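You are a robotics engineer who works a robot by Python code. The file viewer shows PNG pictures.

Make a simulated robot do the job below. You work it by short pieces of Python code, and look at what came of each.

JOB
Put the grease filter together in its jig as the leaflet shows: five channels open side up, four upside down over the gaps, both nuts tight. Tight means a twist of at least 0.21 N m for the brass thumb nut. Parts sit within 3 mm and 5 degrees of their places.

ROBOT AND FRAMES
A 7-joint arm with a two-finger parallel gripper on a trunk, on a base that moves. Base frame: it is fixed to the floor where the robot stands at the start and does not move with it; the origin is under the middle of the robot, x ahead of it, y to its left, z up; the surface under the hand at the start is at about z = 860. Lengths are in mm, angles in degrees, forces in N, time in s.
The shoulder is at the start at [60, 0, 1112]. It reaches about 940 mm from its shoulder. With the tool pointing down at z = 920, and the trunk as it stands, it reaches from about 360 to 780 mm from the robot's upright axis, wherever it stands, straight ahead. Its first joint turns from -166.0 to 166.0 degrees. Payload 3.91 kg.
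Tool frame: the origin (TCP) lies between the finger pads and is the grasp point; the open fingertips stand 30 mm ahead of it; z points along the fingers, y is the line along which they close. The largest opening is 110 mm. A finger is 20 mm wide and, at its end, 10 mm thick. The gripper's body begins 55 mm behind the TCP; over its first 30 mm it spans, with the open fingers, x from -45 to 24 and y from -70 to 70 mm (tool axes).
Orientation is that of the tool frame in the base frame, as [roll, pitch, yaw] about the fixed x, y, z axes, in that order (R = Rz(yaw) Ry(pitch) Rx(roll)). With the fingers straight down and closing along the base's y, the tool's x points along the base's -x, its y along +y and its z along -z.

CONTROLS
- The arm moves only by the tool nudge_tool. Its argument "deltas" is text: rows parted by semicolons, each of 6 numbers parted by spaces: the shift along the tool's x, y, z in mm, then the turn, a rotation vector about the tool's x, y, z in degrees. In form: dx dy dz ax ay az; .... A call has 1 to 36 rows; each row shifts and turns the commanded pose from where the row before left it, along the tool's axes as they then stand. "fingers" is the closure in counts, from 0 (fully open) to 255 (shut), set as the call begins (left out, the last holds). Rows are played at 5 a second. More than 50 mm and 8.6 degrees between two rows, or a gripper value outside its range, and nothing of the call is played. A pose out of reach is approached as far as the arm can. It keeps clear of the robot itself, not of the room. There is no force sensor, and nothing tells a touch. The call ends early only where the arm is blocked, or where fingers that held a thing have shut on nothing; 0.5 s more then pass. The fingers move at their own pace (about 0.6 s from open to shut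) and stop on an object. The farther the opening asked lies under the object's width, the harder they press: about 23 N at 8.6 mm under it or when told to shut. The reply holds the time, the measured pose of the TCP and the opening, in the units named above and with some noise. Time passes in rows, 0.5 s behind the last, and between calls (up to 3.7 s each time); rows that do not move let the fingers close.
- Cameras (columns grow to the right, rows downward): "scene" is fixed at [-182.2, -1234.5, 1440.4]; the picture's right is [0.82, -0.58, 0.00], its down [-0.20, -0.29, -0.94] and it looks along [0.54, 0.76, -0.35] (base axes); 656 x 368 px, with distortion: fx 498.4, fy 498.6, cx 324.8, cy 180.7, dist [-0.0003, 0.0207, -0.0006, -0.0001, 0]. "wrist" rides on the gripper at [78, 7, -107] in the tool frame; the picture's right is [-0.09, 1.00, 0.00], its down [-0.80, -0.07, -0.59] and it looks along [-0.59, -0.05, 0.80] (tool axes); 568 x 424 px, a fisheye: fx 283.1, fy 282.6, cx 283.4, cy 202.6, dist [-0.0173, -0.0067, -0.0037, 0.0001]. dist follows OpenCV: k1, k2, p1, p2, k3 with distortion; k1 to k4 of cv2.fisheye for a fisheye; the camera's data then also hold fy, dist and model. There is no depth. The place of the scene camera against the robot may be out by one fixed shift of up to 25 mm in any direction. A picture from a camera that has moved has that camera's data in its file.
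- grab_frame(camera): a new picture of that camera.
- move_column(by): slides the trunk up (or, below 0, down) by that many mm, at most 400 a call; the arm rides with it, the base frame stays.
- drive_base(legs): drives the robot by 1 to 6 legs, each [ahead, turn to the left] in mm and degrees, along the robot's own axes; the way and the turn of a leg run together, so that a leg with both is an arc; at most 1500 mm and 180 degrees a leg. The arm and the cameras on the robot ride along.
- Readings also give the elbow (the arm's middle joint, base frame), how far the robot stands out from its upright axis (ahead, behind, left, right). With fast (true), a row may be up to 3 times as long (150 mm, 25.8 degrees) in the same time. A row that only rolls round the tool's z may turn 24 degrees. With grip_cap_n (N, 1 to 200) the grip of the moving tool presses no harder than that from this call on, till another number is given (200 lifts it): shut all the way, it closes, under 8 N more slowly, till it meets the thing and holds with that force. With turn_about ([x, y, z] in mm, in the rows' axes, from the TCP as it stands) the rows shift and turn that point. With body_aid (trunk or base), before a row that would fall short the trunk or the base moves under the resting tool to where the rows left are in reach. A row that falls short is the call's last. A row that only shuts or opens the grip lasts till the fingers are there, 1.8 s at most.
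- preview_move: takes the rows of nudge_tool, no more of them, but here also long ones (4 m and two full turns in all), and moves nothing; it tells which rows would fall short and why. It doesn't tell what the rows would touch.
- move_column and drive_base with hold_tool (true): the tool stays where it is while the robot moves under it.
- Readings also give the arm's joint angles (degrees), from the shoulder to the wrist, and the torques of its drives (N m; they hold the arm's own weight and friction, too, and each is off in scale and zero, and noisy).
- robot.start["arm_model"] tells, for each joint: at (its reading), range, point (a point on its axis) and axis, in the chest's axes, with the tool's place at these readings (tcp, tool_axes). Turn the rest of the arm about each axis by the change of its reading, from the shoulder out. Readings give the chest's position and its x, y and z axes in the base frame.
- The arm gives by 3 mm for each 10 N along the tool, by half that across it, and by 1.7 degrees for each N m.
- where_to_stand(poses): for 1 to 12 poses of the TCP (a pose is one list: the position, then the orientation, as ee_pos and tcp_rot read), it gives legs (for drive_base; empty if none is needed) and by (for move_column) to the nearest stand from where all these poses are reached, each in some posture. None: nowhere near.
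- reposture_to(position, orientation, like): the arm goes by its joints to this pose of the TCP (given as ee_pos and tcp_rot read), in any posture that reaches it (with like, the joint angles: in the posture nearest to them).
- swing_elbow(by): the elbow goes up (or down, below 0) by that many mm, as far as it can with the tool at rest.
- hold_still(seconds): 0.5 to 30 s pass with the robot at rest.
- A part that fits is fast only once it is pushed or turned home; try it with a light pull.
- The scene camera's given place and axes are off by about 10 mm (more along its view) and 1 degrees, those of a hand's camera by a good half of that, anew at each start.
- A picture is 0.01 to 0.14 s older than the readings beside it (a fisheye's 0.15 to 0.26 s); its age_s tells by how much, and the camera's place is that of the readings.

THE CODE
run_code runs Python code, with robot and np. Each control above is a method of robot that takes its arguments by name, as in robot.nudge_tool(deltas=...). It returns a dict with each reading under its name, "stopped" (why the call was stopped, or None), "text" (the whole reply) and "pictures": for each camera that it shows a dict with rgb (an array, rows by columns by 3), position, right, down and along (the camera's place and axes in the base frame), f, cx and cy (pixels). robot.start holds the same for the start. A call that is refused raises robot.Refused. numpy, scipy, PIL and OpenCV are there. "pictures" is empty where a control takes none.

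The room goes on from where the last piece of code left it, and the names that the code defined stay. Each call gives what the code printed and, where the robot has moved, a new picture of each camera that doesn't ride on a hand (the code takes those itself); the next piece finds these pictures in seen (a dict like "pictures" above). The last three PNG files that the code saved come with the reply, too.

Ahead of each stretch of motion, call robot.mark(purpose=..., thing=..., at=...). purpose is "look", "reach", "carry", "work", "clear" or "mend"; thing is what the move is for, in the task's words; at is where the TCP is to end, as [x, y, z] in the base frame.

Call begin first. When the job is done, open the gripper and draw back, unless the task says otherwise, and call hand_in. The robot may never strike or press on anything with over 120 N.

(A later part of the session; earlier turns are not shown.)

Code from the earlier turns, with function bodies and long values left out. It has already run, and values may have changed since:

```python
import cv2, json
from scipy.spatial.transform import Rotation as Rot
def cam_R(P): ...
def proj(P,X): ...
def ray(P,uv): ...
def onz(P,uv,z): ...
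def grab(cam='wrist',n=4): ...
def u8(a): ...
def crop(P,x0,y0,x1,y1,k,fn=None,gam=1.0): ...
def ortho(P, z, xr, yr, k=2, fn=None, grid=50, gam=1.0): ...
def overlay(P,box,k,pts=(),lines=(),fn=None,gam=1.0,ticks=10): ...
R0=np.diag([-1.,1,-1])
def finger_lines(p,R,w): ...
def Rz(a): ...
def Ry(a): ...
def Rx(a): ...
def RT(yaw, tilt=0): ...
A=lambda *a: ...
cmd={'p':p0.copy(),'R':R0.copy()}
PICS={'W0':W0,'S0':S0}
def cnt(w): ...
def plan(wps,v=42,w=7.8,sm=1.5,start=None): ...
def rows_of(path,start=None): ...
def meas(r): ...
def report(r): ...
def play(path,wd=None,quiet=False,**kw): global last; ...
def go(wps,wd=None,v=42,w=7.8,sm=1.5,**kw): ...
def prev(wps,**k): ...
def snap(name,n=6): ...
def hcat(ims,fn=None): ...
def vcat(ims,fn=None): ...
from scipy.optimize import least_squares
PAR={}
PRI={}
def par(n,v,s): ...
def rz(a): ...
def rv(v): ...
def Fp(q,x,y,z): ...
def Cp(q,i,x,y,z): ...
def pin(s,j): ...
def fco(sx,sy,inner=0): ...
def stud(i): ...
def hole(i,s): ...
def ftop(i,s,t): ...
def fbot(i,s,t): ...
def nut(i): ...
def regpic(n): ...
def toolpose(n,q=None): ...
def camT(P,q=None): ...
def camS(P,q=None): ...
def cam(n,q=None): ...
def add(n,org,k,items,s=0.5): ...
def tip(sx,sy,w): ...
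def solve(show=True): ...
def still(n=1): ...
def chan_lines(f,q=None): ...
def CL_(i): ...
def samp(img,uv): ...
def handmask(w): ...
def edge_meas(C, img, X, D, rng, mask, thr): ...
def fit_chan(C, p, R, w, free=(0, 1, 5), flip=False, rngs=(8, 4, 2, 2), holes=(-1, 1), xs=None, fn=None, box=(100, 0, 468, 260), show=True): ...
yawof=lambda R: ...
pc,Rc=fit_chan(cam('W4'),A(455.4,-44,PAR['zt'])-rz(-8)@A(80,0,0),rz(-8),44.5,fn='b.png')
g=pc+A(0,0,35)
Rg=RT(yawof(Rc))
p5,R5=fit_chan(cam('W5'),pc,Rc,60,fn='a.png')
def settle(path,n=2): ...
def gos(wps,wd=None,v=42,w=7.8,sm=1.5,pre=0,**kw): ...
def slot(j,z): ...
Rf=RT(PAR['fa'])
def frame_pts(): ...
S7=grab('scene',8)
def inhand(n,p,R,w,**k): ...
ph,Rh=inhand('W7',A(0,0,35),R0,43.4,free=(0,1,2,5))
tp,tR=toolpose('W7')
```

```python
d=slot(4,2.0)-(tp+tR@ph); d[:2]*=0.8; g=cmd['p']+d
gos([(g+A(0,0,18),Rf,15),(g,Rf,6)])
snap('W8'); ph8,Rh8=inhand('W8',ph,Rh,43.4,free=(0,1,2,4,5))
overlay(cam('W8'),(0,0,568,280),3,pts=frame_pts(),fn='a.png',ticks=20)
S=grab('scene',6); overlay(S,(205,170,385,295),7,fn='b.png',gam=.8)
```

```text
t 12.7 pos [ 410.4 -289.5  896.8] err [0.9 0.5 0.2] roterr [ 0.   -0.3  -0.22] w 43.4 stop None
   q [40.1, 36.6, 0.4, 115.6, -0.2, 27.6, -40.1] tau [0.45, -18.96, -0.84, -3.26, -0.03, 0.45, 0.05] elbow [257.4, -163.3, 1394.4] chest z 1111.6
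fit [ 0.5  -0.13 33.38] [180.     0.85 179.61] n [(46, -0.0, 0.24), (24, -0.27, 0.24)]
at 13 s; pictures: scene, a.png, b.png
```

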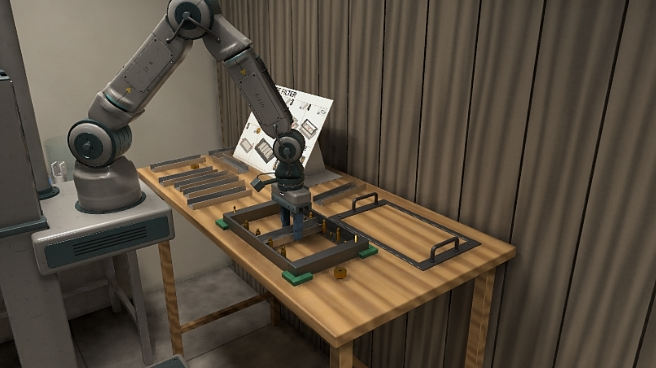

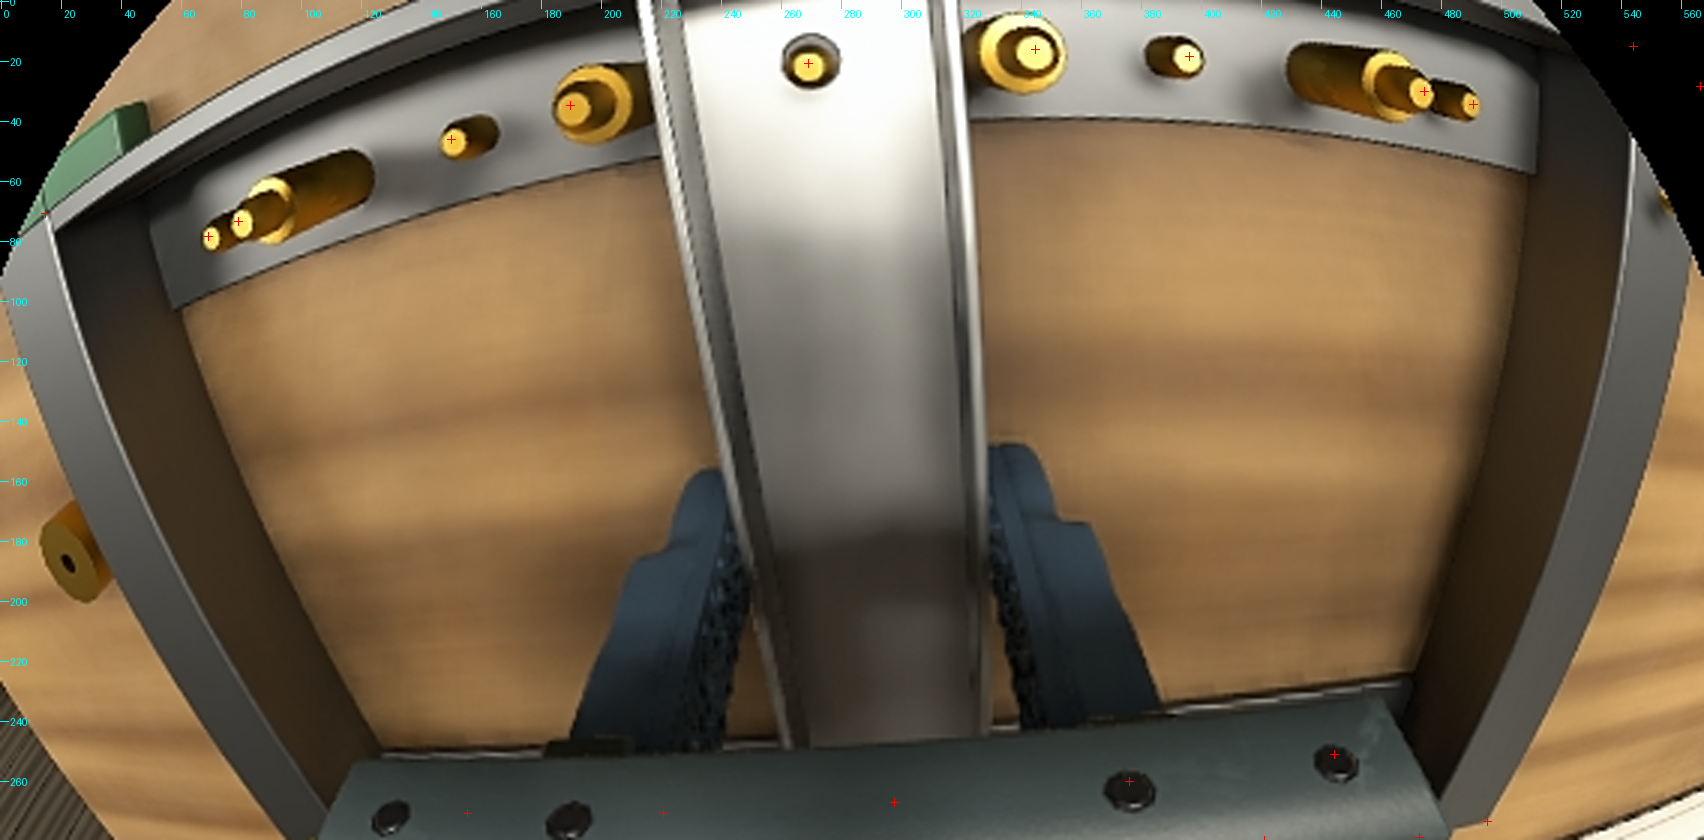

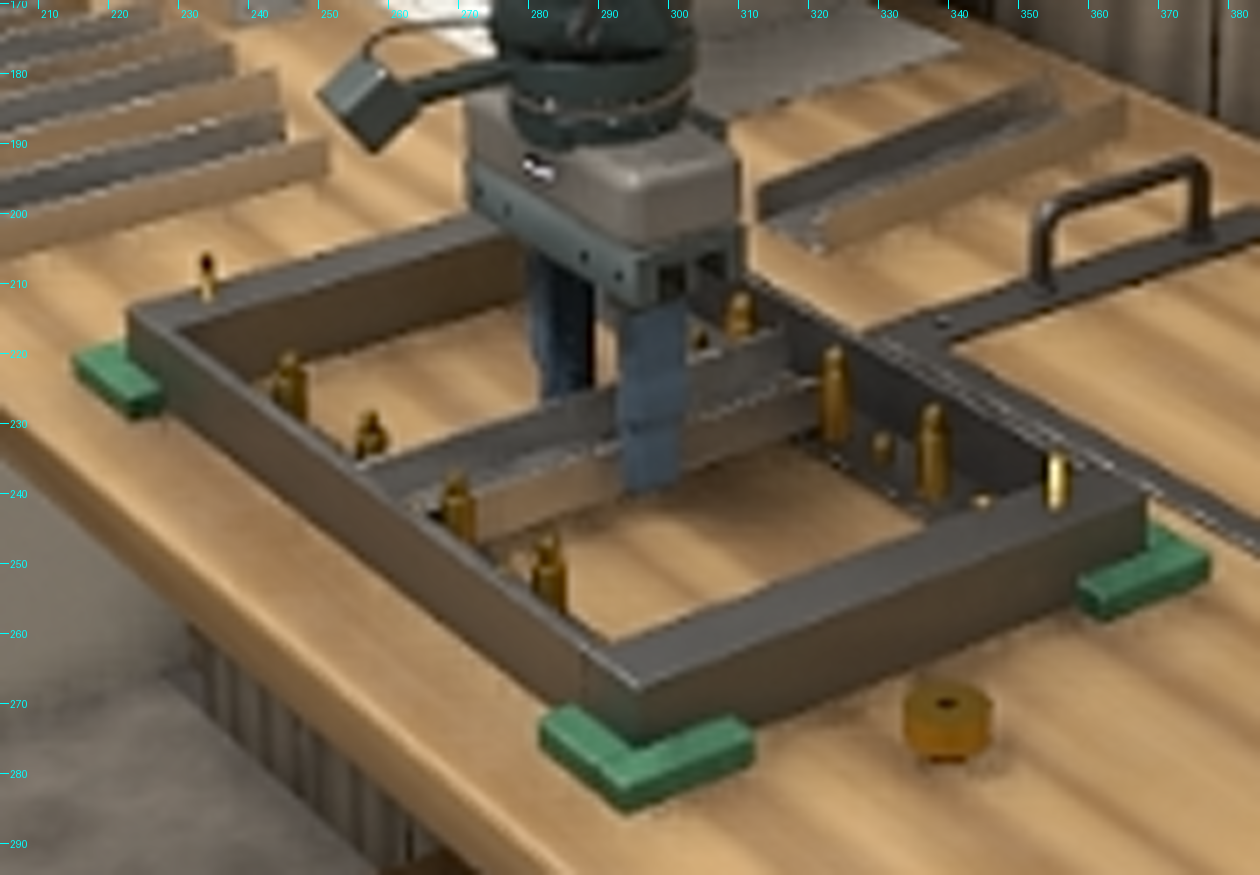

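```python
ZT=PAR['zt']
robot.mark(purpose='clear',thing='first channel',at=(cmd['p']+A(0,15,70)).tolist())
play(still(1)+plan([(cmd['p']+A(0,0,45),Rf,28),(cmd['p']+A(0,15,70),Rf)]),wd=52)
snap('W9'); overlay(cam('W9'),(0,0,568,280),3,fn='b.png',ticks=20)
g=Cp(PAR,2,0,20.9,35); Rg=RT(PAR['c2a'])
robot.mark(purpose='reach',thing='second channel',at=g.tolist())
gos([(g+A(8,-40,72),Rg),(g+A(0,0,40),Rg,30)],wd=24)
snap('W10'); pc,Rc=fit_chan(cam('W10'),Cp(PAR,2,0,0,0),rz(PAR['c2a']),24,fn='a.png')
```

```text
t 14.5 pos [ 408.9 -274.8  966. ] err [-0.6  0.2 -0.6] roterr [ 0.   -0.3  -0.22] w 52.3 stop None
   q [38.7, 27.2, 0.5, 116.8, -0.1, 35.8, -38.7] tau [0.51, -16.49, 0.2, -5.56, 0.08, 0.08, 0.01] elbow [222.5, -131.4, 1430.8] chest z 1111.6
t 17.2 pos [370.1  61.1 934. ] err [ 0.  -0.2  0.2] roterr [ 0.   -0.3   0.21] w 24.3 stop None
   q [-7.6, 19.8, 4.0, 140.9, -4.2, 19.2, 14.8] tau [-0.64, -12.27, 0.1, -3.57, 0.06, -0.08, 0.06] elbow [220.6, 23.6, 1457.2] chest z 1111.6
fit [370.67  40.6  858.77] [0.   0.   0.35] n [(71, -0.13, 0.34), (41, 0.2, 0.49)]
at 17 s; pictures: scene, b.png, a.png
```

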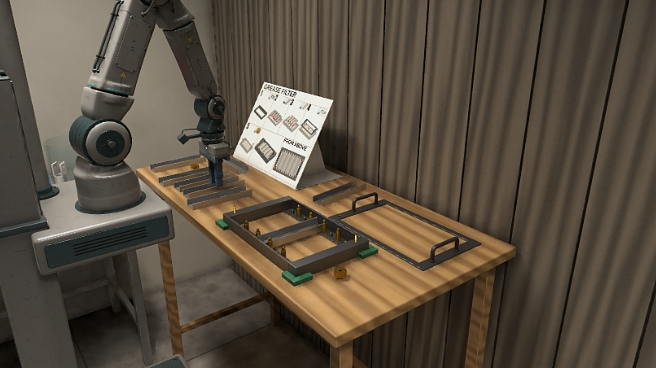

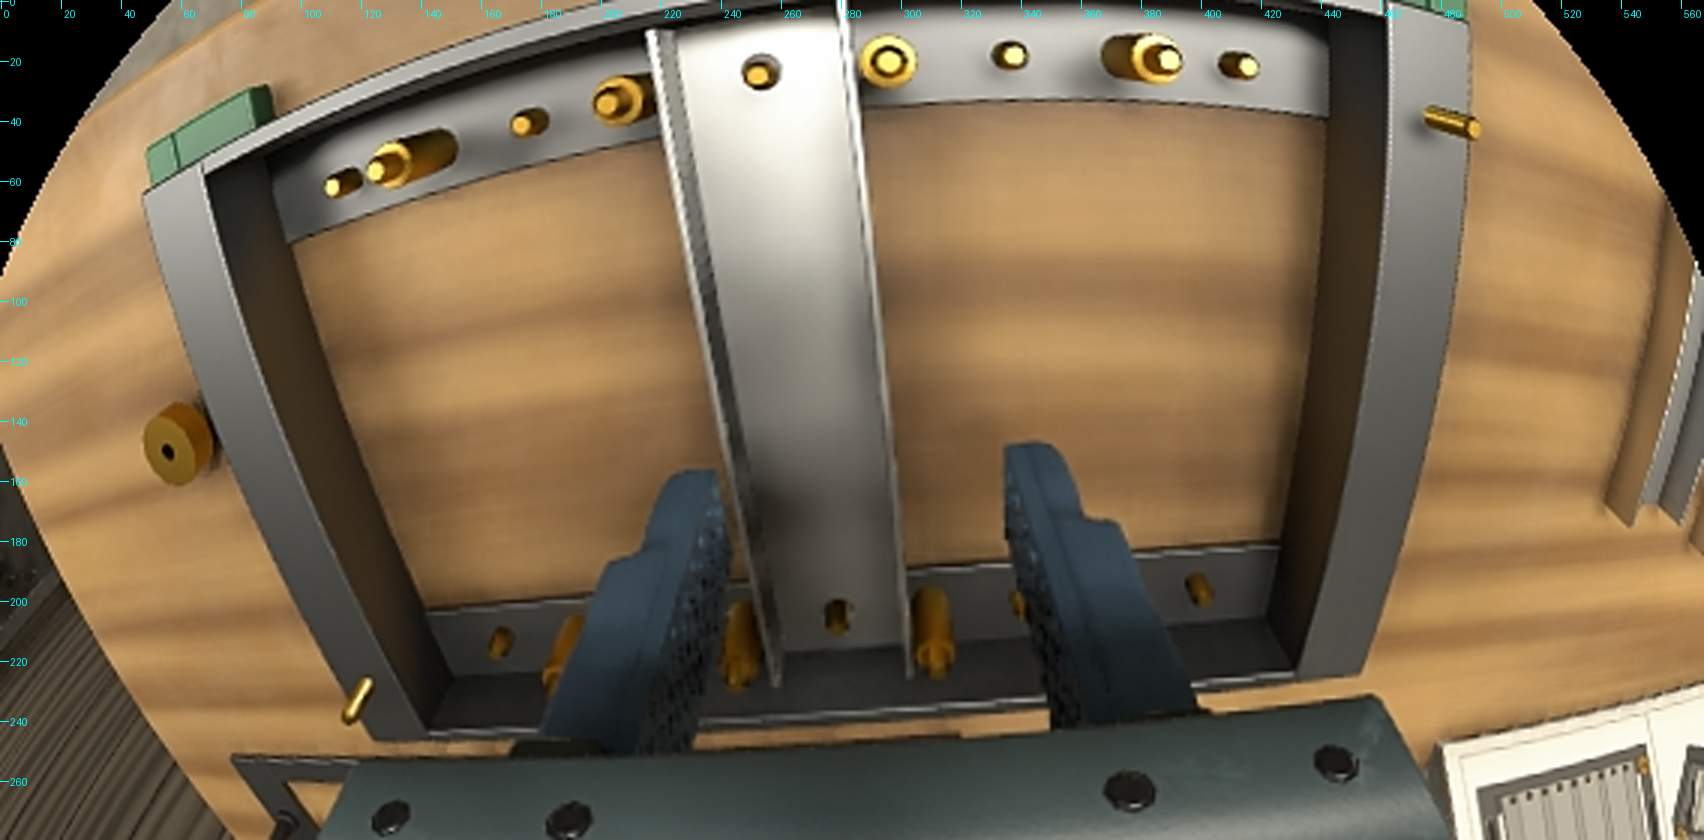

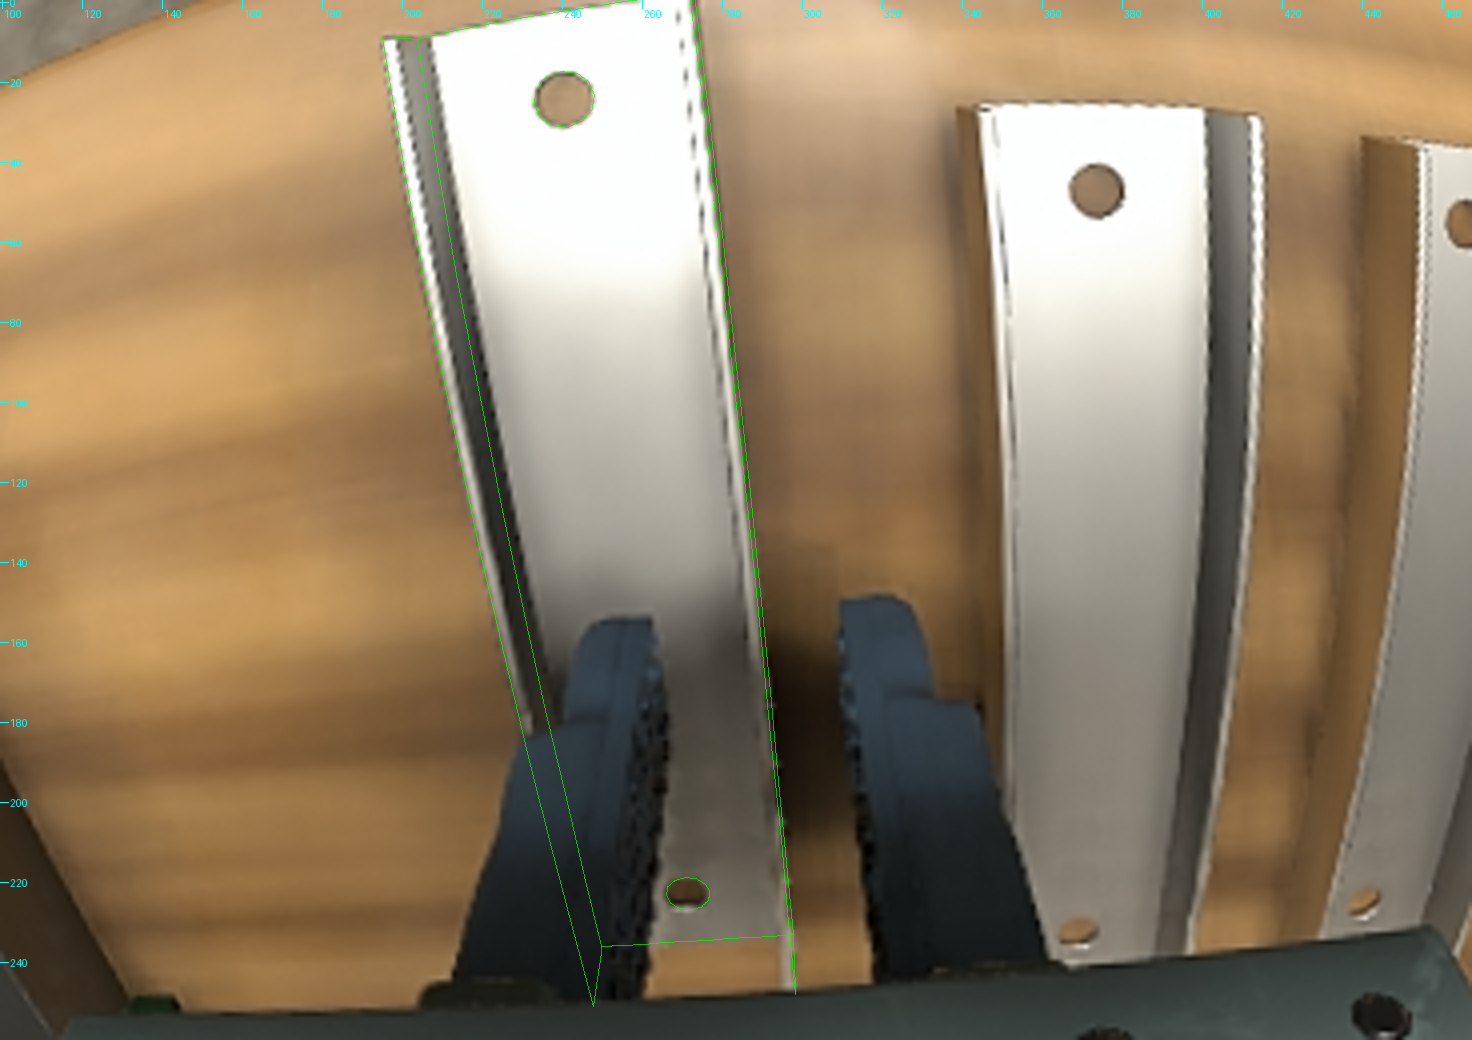

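```python
NP=[10]
def snp(n=6):
    NP[0]+=1; name=f'W{NP[0]}'; snap(name,n); regpic(name); return name
def grasp_chan(pc,Rc,off,wd,h=35):
    g=pc+Rc@A(0,off,h); Rg=RT(yawof(Rc))
    gos([(g+A(0,0,15),Rg,25),(g,Rg,14)])
    n=snp(); p,R=fit_chan(cam(n),pc,Rc,wd,fn='a.png'); tp,tR=toolpose(n); e=tR.T@(p-tp); print('before',e)
    # the near hole must really be there
    C=cam(n); hv=samp(C['rgb'][...,2],proj(C,[p+R@A(-80,0,1),p+R@A(-70,0,1)])); print('hole/web',hv)
    if abs(e[0])>4 or abs(e[1]+off)>3 or hv[1]-hv[0]<25: raise RuntimeError('channel not where expected')
    play(still(2),wd=0); n=snp(); p,R=fit_chan(cam(n),p,R,last['width'],fn='a.png'); tp,tR=toolpose(n)
    print(n,'in hand',tR.T@(p-tp),yawof(R)-yawof(tR@R0)); return tR.T@(p-tp),tR.T@R
for i in (3,4): fit_chan(cam('W10'),Cp(PAR,i,0,0,0),rz(PAR[f'c{i}a']),24)
ph,Rh=grasp_chan(pc,Rc,20.8,24)
S=grab('scene',10); crop(S,225,75,345,195,10,'c.png')
```

```text
fit [390.66 124.89 858.77] [0.   0.   2.13] n [(62, -0.08, 0.17), (31, -0.07, 0.12)]
fit [389.91 198.25 858.77] [0.   0.   3.17] n [(79, 0.1, 0.18), (41, 0.03, 0.31)]
t 18.5 pos [371.2  60.8 892.7] err [ 0.7 -0.6 -1.1] roterr [ 0.   -0.3   0.15] w 24.3 stop None
   q [-9.1, 27.1, 2.3, 140.9, -5.2, 11.9, 15.7] tau [0.34, -14.45, -0.1, -2.73, 0.04, 0.05, 0.04] elbow [265.3, 35.4, 1436.0] chest z 1111.6
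fit [370.7   40.41 858.77] [0.   0.   0.36] n [(60, -0.21, 0.42), (24, -0.13, 0.12)]
before [  0.74 -20.89  34.67]
hole/web [116.53 254.57]
t 19.3 pos [371.2  60.7 892.7] err [ 0.7 -0.7 -1.1] roterr [ 0.   -0.3   0.15] w 2.0 stop None
   q [-9.1, 27.1, 2.3, 140.9, -5.2, 11.9, 15.7] tau [0.07, -13.9, -0.09, -2.74, 0.02, -0.12, 0.03] elbow [265.3, 35.4, 1436.0] chest z 1111.6
fit [370.13  40.56 858.77] [0.  0.  0.5] n [(52, -0.22, 0.42), (24, -0.2, 0.12)]
W12 in hand [  1.32 -20.67  34.68] 0.009680857692819844
at 19 s; pictures: scene, a.png, c.png
```

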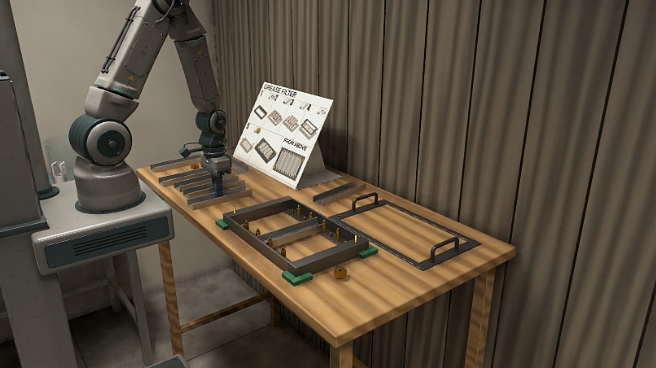

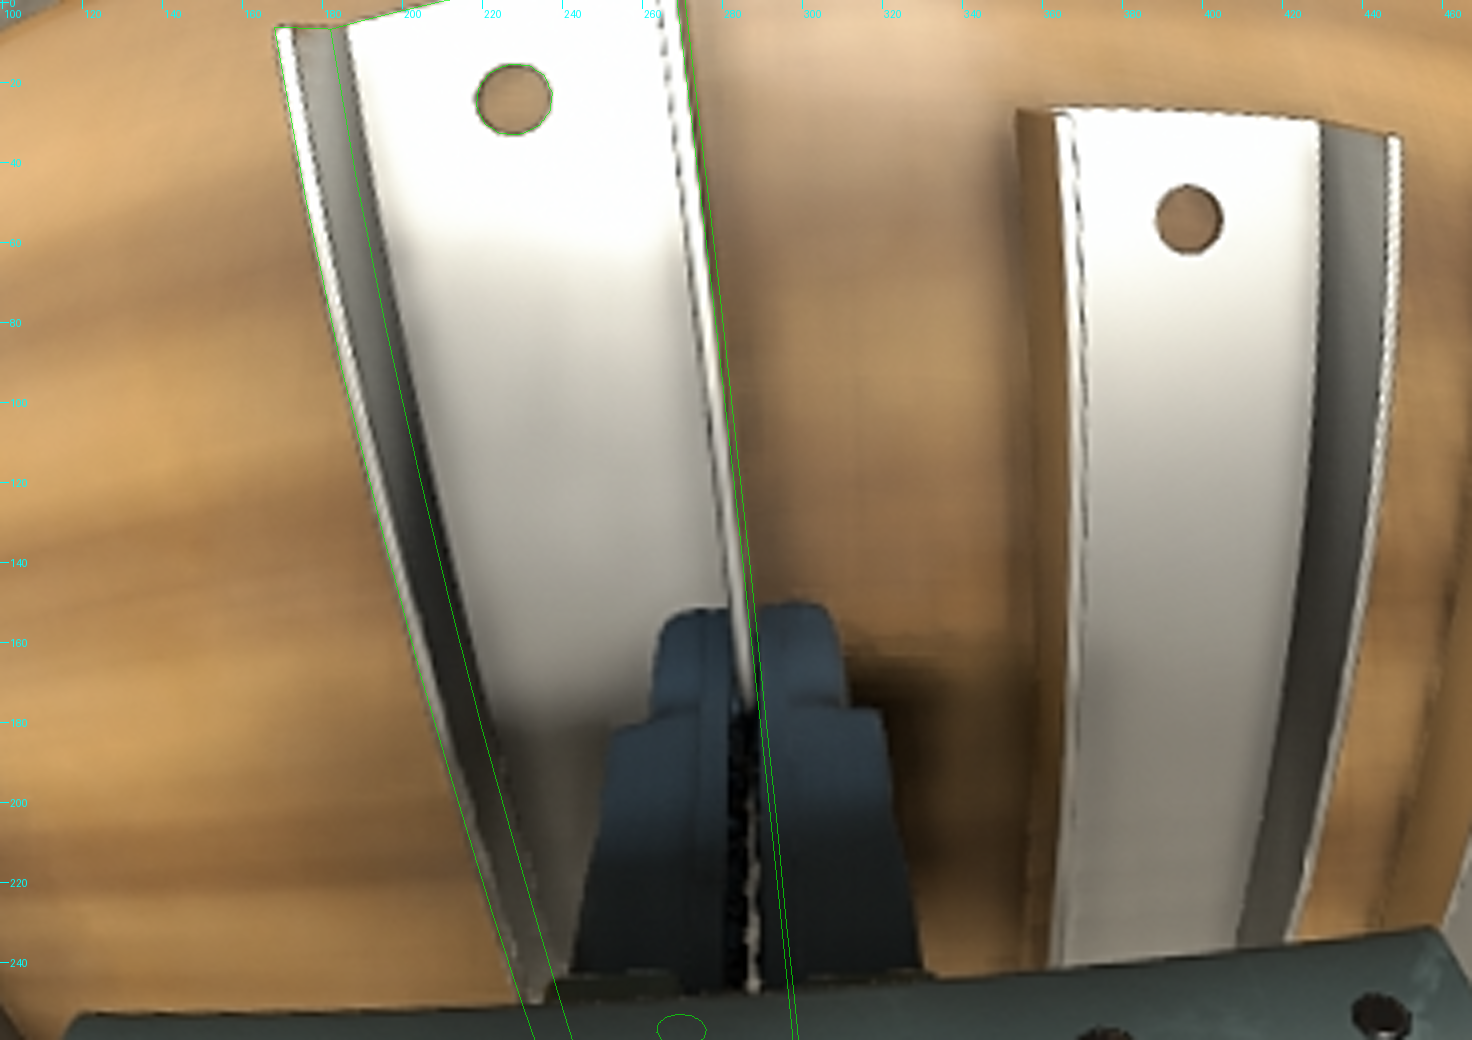

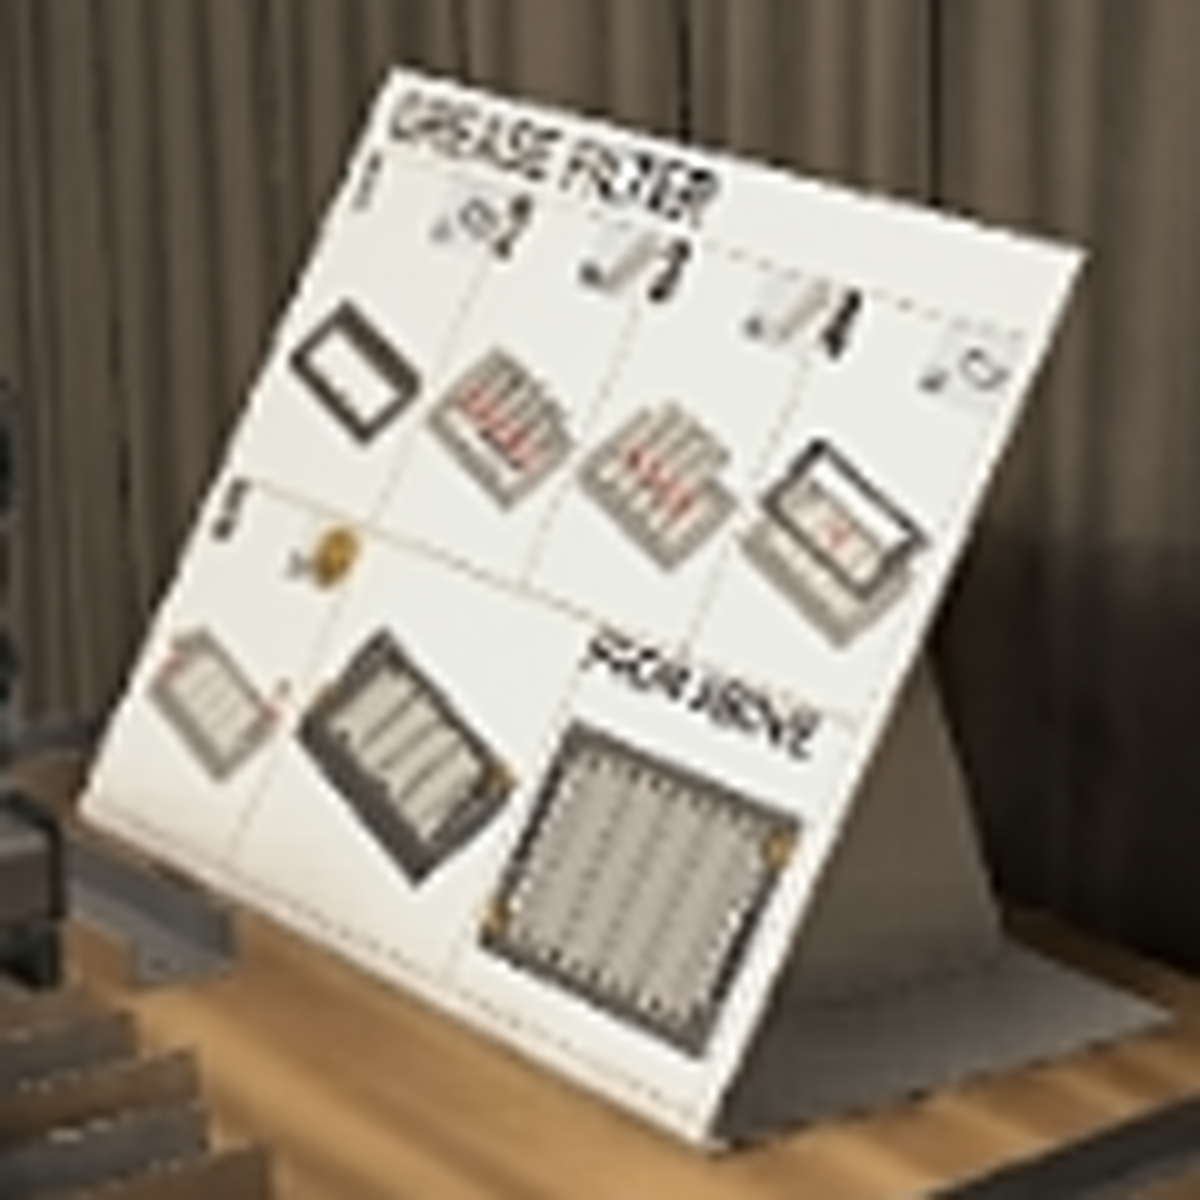

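```python
def tipfit(C,X,r,mask):
    img=C['rgb'][...,1]; a=np.linspace(0,2*np.pi,24,endpoint=False); U=np.c_[np.cos(a),np.sin(a),0*a]; T=np.c_[-np.sin(a),np.cos(a),0*a]
    X=X.copy()
    for rng in (3,2,1.5):
        m,n,ok=edge_meas(C,img,X+r*U,(T,-U),rng,mask,12)
        if ok.sum()<14: return None
        so=least_squares(lambda v:np.r_[((proj(C,X+A(v[0],v[1],0)+(r+v[2])*U[ok])-m[ok])*n[ok]).sum(1),v[2]*2],np.zeros(3),loss='cauchy',f_scale=.4)
        X[:2]+=so.x[:2]
    c=[samp(C['rgb'][...,k],proj(C,X[None]))[0] for k in range(3)]
    if np.median(np.abs(so.fun))>.35 or c[0]<150 or c[0]-c[2]<25: return None
    return proj(C,X)
def loc_frame(n,held=None,fn=None):
    C=cam(n); mask=handmask(PICS[n]['w']); fs=[];uv=[]
    if held is not None:
        m=np.zeros(mask.shape,np.uint8); pts=[held[0]+held[1]@A(x,y,z) for x in np.linspace(-95,95,8) for y in (-22,22) for z in (0,18.5)]
        cv2.fillConvexPoly(m,cv2.convexHull(np.round(proj(cam('T'),pts)).astype(np.int32)),1); mask=mask|(m>0)
    for f,r in [(pin(-1,j),2.25) for j in range(9)]+[(stud(1),2.4)]:
        u=proj(C,f(PAR))
        if not(6<u[0]<561 and 6<u[1]<415) or mask[int(u[1]),int(u[0])]: continue
        u=tipfit(C,f(PAR),r,mask)
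        if u is not None: fs.append(f);uv.append(u)
    X=np.array([f(PAR) for f in fs]); uv=np.array(uv); keys=[n+'_'+k for k in ('tx','ty','tz','rx','ry','rz')]
    def res(v):
        q=dict(PAR); q.update(zip(keys,v)); return np.r_[((proj(cam(n,q),X)-uv)/.3).ravel(),v/A(1.2,1.2,1,.1,.1,.15)]
    so=least_squares(res,np.zeros(6),loss='soft_l1',f_scale=2); PAR.update(zip(keys,so.x)); PICS[n]['auto']=(fs,uv)
    print(n,'pins',len(fs),'delta',so.x,'rms px %.2f'%(.3*np.sqrt((so.fun[:-6]**2).mean())))
    if fn: overlay(cam(n),(0,0,568,280),3,pts=frame_pts(),fn=fn,ticks=20)
    tp,tR=toolpose(n); print('   tool - cmd',tp-PICS[n]['cp'],Rot.from_matrix(tR@PICS[n]['cR'].T).as_rotvec(degrees=True),' tool - reading',tp-PICS[n]['tp'])
    return tp,tR
loc_frame('W8',(A(0,0,35),R0))
def hover_slot(j,ph,Rh,what,via=(),zh=42):
    Rg=rz(PAR['fa']-yawof(R0@Rh))@R0; g=slot(j,0)-Rg@ph
    robot.mark(purpose='carry',thing=what,at=(g+A(0,0,2)).tolist())
    gos([(cmd['p']+A(8,0,80),cmd['R'],35),*via,(g+A(0,20,77),Rg),(g+A(0,0,zh),Rg,25)])
    n=snp(); ph,Rh=inhand(n,ph,Rh,last['width'],free=(0,1,2,5),fn='b.png'); tp,tR=loc_frame(n,(ph,Rh),'a.png')
    e=tp+tR@ph-slot(j,0); ea=yawof(tR@Rh)-PAR['fa']; print('channel - place',e,'yaw',ea); return ph,Rh,e,ea
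ph,Rh,e,ea=hover_slot(8,ph,Rh,'second channel, open side up')
```

```text
W8 pins 8 delta [-0.48 -0.16  0.81  0.03  0.01 -0.1 ] rms px 0.06
   tool - cmd [-0.3  -0.11  0.7 ] [ 0.03 -0.16 -0.23]  tool - reading [-1.23 -0.66  0.51]
t 23.0 pos [ 413.5 -387.1  934.8] err [ 1.2 -1.8 -0.6] roterr [ 0.1  -0.3  -0.25] w 2.0 stop None
   q [47.5, 39.1, -0.1, 100.7, 0.4, 40.2, -48.5] tau [-0.16, -21.67, -0.33, -5.74, -0.02, -0.07, 0.06] elbow [241.0, -198.6, 1383.1] chest z 1112.0
fit [  1.38 -21.05  34.99] [-179.97   -0.21 -179.77] n [(53, 0.0, 0.27), (24, -0.14, 0.18)]
W13 pins 6 delta [-0.14 -0.11  0.91 -0.    0.01 -0.05] rms px 0.12
   tool - cmd [ 1.01 -1.39  0.35] [ 0.06 -0.17 -0.2 ]  tool - reading [-0.19  0.41  1.  ]
channel - place [ 0.99 -1.72 42.02] yaw -0.4424896875508358
at 23 s; pictures: scene, b.png, a.png
```

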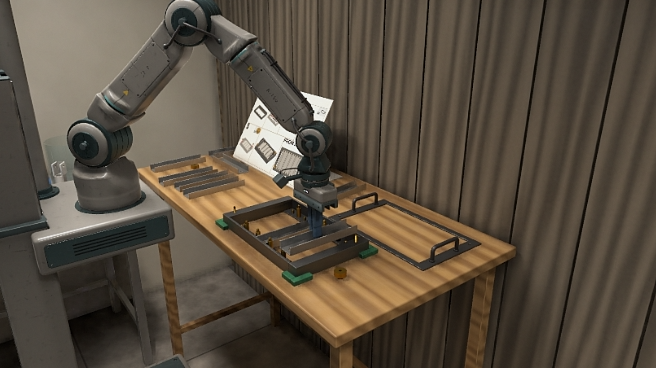

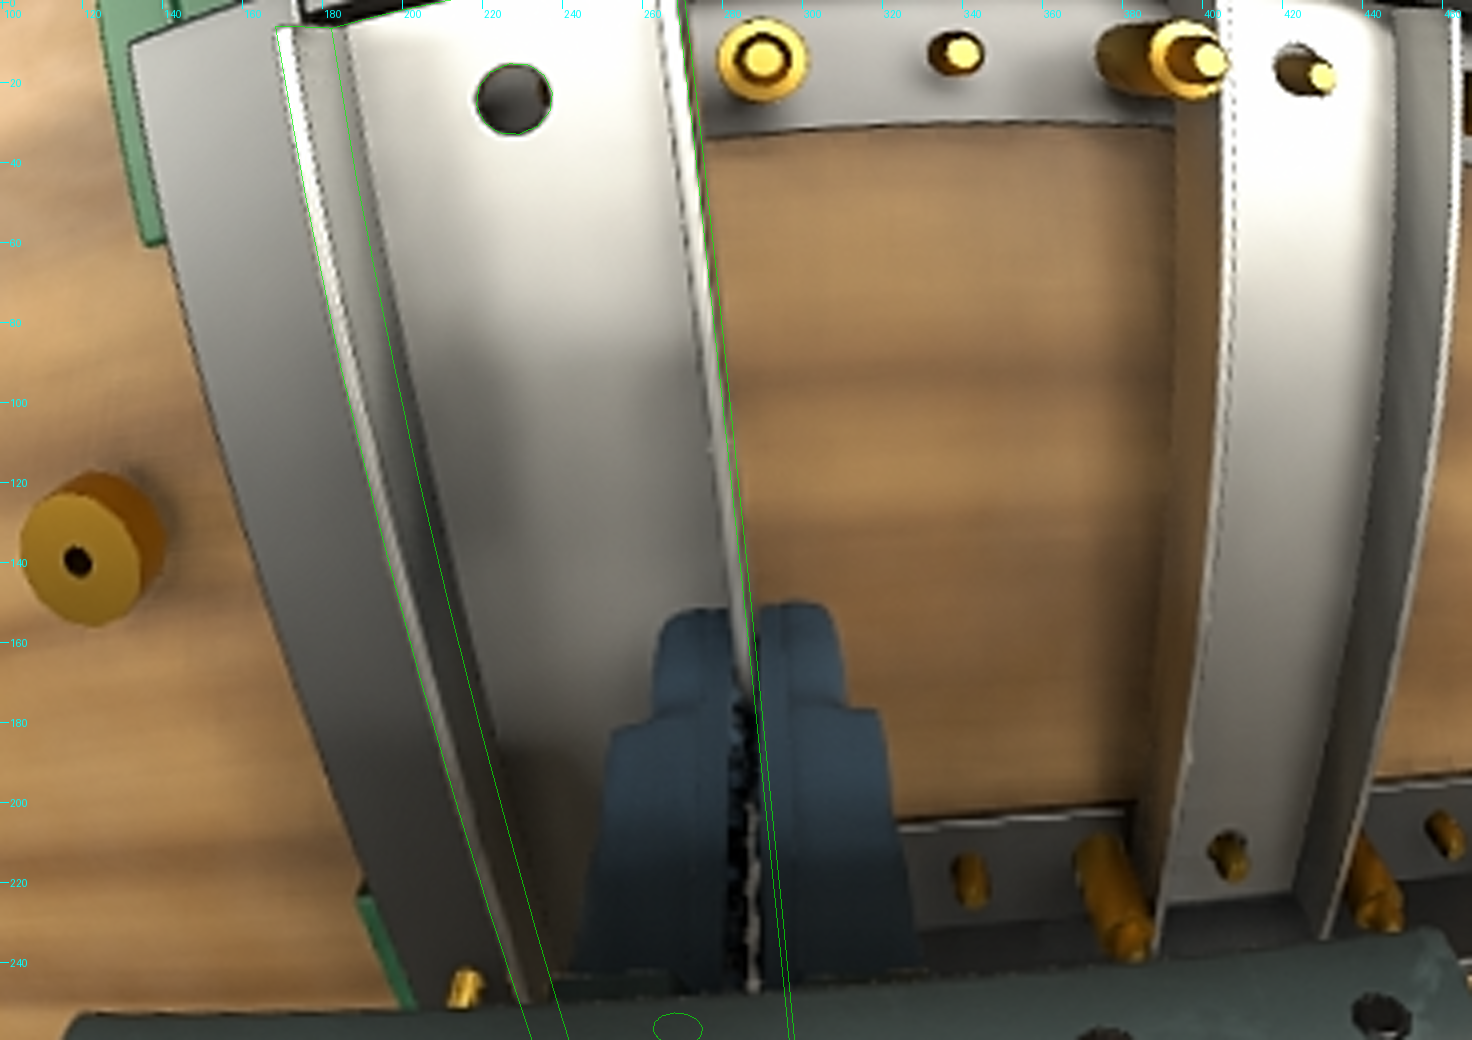

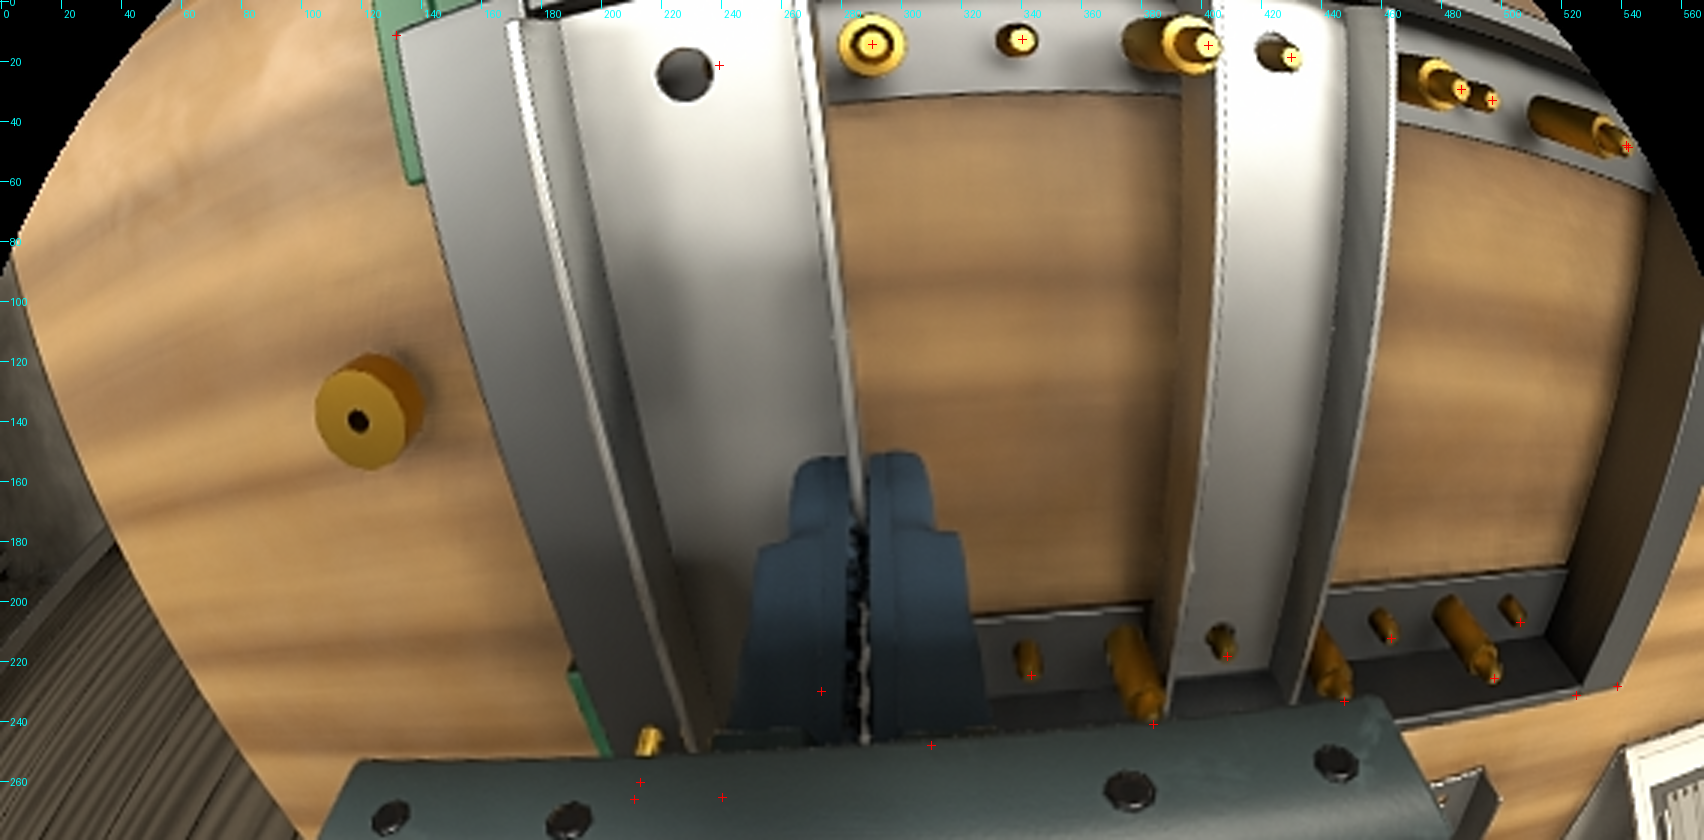

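```python
def lower_slot(j,ph,Rh,e,ea,z=2.4,gain=0.8):
    g=cmd['p']-A(gain*e[0],gain*e[1],e[2]-z); Rg=rz(-gain*ea)@cmd['R']
    gos([(g+A(0,0,18),Rg,15),(g,Rg,6)])
    n=snp(); p2,R2=inhand(n,ph,Rh,last['width'],free=(0,1,2,4,5)); tp,tR=loc_frame(n,(p2,R2),'a.png')
    print('channel - place',tp+tR@p2-slot(j,0),'yaw',yawof(tR@R2)-PAR['fa'])
    S=grab('scene',6); overlay(S,(205,170,385,295),6,fn='b.png',gam=.8)
lower_slot(8,ph,Rh,e,ea)
```

```text
t 24.7 pos [ 412.3 -384.3  896.7] err [ 0.8 -0.4  0.9] roterr [ 0.1 -0.2 -0.2] w 2.0 stop None
   q [47.6, 43.0, 0.0, 101.3, 0.3, 35.6, -48.8] tau [-0.34, -19.71, -0.11, -4.82, -0.05, 0.0, 0.03] elbow [253.6, -213.7, 1363.9] chest z 1112.0
fit [  1.34 -21.07  34.61] [-179.97   -0.36 -179.7 ] n [(52, -0.01, 0.19), (24, -0.17, 0.18)]
W14 pins 6 delta [-0.3  -0.5   0.46 -0.05  0.01 -0.  ] rms px 0.15
   tool - cmd [ 0.3  -1.1   1.72] [ 0.01 -0.14 -0.11]  tool - reading [-0.49 -0.73  0.86]
channel - place [-0.33 -0.12  4.17] yaw -0.05848897181112578
at 25 s; pictures: scene, a.png, b.png
```

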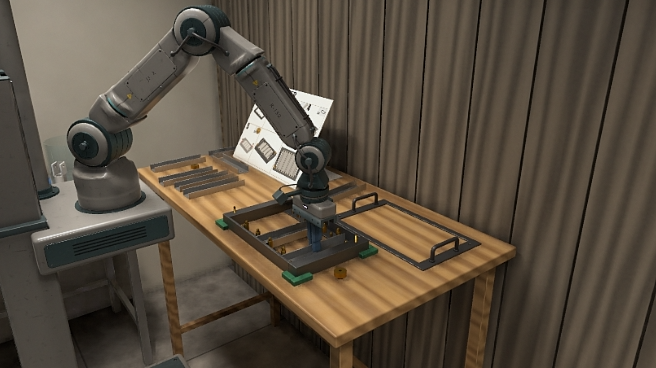

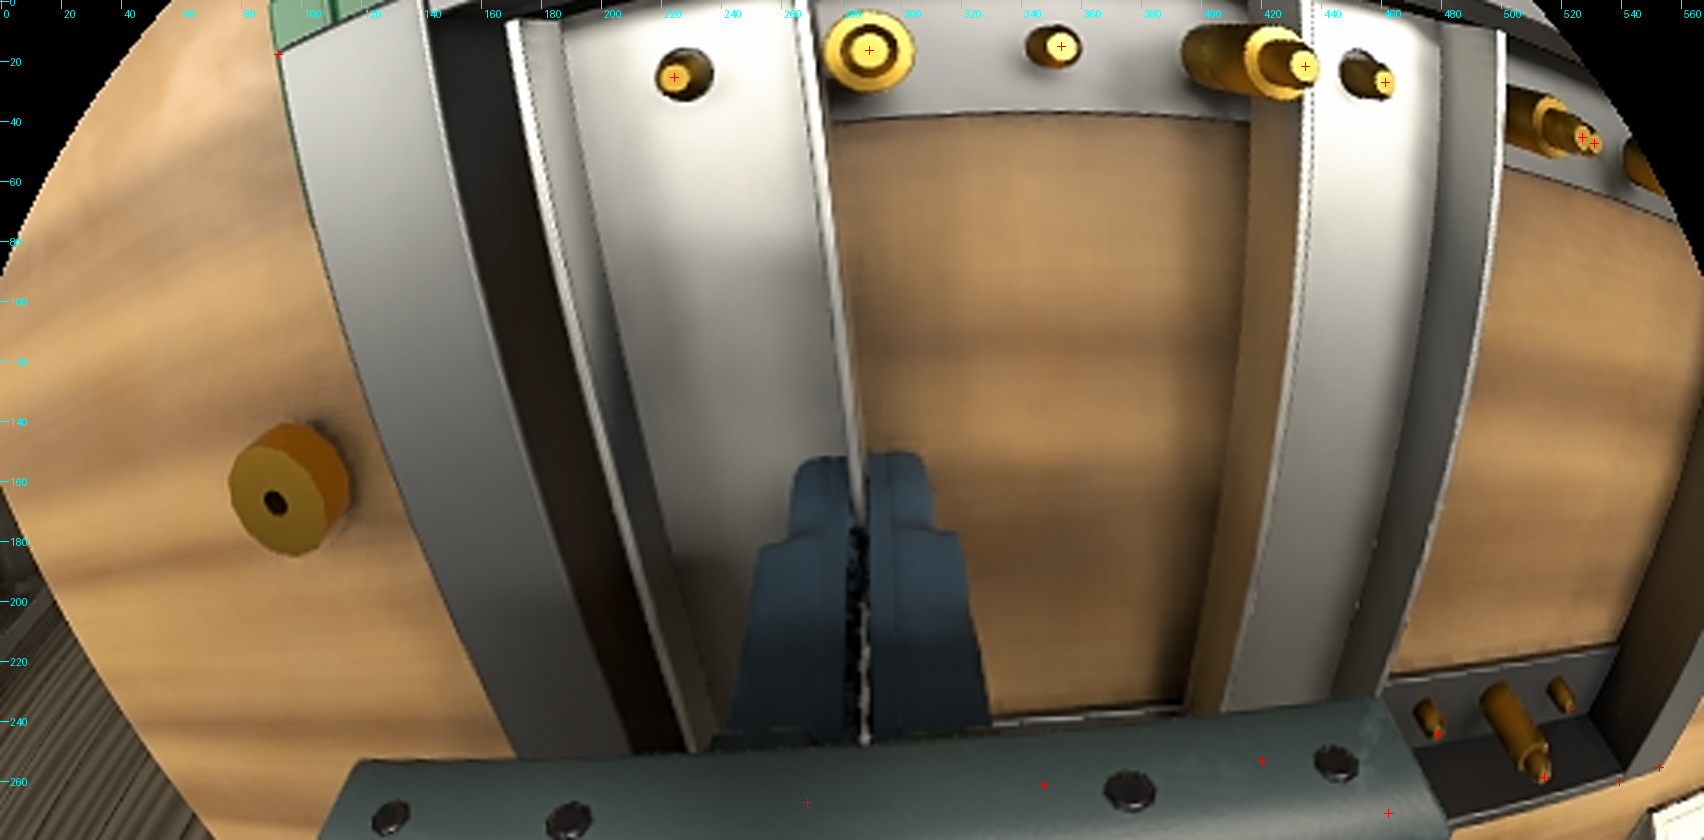

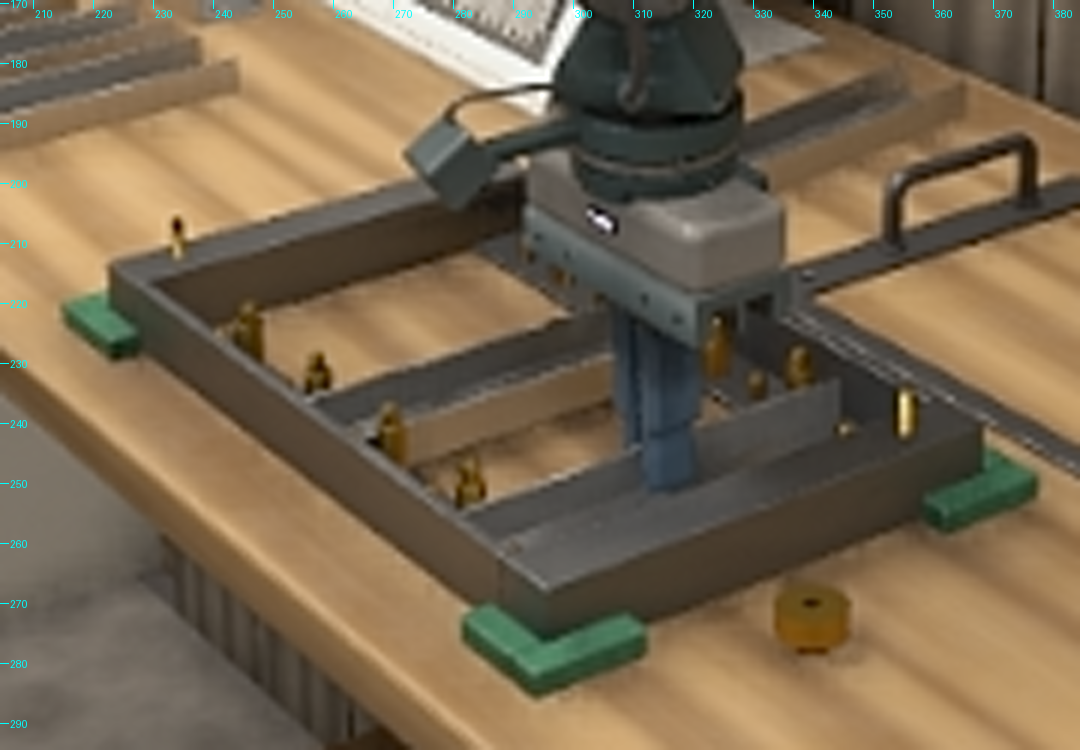

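```python
def release(what,wd,up=70,side=A(0,15,0)):
    g=cmd['p']+A(0,0,up)+side
    robot.mark(purpose='clear',thing=what,at=g.tolist())
    play(still(2)+plan([(cmd['p']+A(0,0,up-25),cmd['R'],28),(g,cmd['R'])]),wd=wd)
def reach_chan(p,a,off,wd,what,via=()):
    g=p+rz(a)@A(0,off,35); Rg=RT(a)
    robot.mark(purpose='reach',thing=what,at=g.tolist())
    gos([*via,(g+A(4,-40,72),Rg),(g+A(0,0,40),Rg,30)],wd=wd)
    n=snp(); return fit_chan(cam(n),p,rz(a),wd,fn='b.png')
release('second channel',24)
pc,Rc=reach_chan(A(390.7,124.9,ZT),2.13,-20.8,24,'third channel')
assert np.linalg.norm(pc[:2]-A(390.7,124.9))<2.5
ph,Rh=grasp_chan(pc,Rc,-20.8,24)
ph,Rh,e,ea=hover_slot(0,ph,Rh,'third channel, open side up')
```

```text
t 26.7 pos [ 410.6 -369.6  965.4] err [-0.9 -0.7 -0.4] roterr [ 0.1 -0.2 -0.2] w 24.0 stop None
   q [46.4, 34.3, 0.0, 103.4, 0.2, 42.1, -47.6] tau [-0.18, -19.11, -0.24, -6.07, 0.04, 0.07, 0.04] elbow [230.4, -177.5, 1403.0] chest z 1112.0
t 29.9 pos [390.6 105.2 934.5] err [-0.9  1.1  0.7] roterr [-0.3  -0.11 -0.33] w 24.0 stop None
   q [-14.4, 22.6, 3.8, 135.3, -4.5, 22.3, 20.2] tau [0.42, -14.43, 0.28, -3.75, 0.1, -0.07, -0.04] elbow [232.3, 51.1, 1448.0] chest z 1112.0
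fit [390.12 125.23 858.77] [0.   0.   2.05] n [(72, -0.07, 0.3), (24, -0.05, 0.13)]
t 31.4 pos [390.7 105.6 893.5] err [-0.2  1.2 -0.3] roterr [-0.2  -0.11 -0.15] w 24.0 stop None
   q [-15.4, 29.1, 2.5, 135.5, -5.4, 15.5, 20.9] tau [-0.06, -15.58, -0.4, -2.94, 0.02, -0.04, 0.07] elbow [270.6, 61.7, 1424.1] chest z 1112.0
fit [389.   125.99 858.77] [0.  0.  2.1] n [(62, -0.14, 0.45), (24, -0.2, 0.11)]
before [ 0.88 21.16 34.65]
hole/web [134.86 254.65]
t 32.1 pos [390.7 105.6 893.5] err [-0.2  1.2 -0.3] roterr [-0.2  -0.11 -0.15] w 1.8 stop None
   q [-15.4, 29.1, 2.5, 135.5, -5.4, 15.5, 20.9] tau [0.45, -15.15, 0.33, -3.19, 0.06, 0.02, 0.03] elbow [270.6, 61.7, 1424.1] chest z 1112.0
fit [389.73 125.49 858.77] [0.  0.  2.1] n [(49, -0.2, 0.29), (24, -0.18, 0.14)]
W17 in hand [ 0.18 20.62 34.66] 0.12355513934264484
t 35.3 pos [ 408.1 -194.8  935. ] err [-0.5  0.3 -0.4] roterr [0.1  0.   0.36] w 1.8 stop None
   q [28.5, 26.8, -0.9, 126.0, 0.9, 27.3, -31.1] tau [0.62, -16.6, -0.2, -4.77, -0.02, 0.05, -0.02] elbow [240.0, -96.5, 1435.4] chest z 1112.0
fit [ 0.16 20.86 35.42] [-179.84   -0.07  179.91] n [(49, 0.0, 0.22), (24, -0.15, 0.19)]
W18 pins 9 delta [-0.5  -0.07  0.2   0.    0.02  0.03] rms px 0.13
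   tool - cmd [-1.01  0.09 -0.25] [0.06 0.01 0.31]  tool - reading [-0.53 -0.19  0.18]
channel - place [-1.12  0.36 41.01] yaw 0.2714405410712287
at 35 s; pictures: scene, b.png, a.png
```

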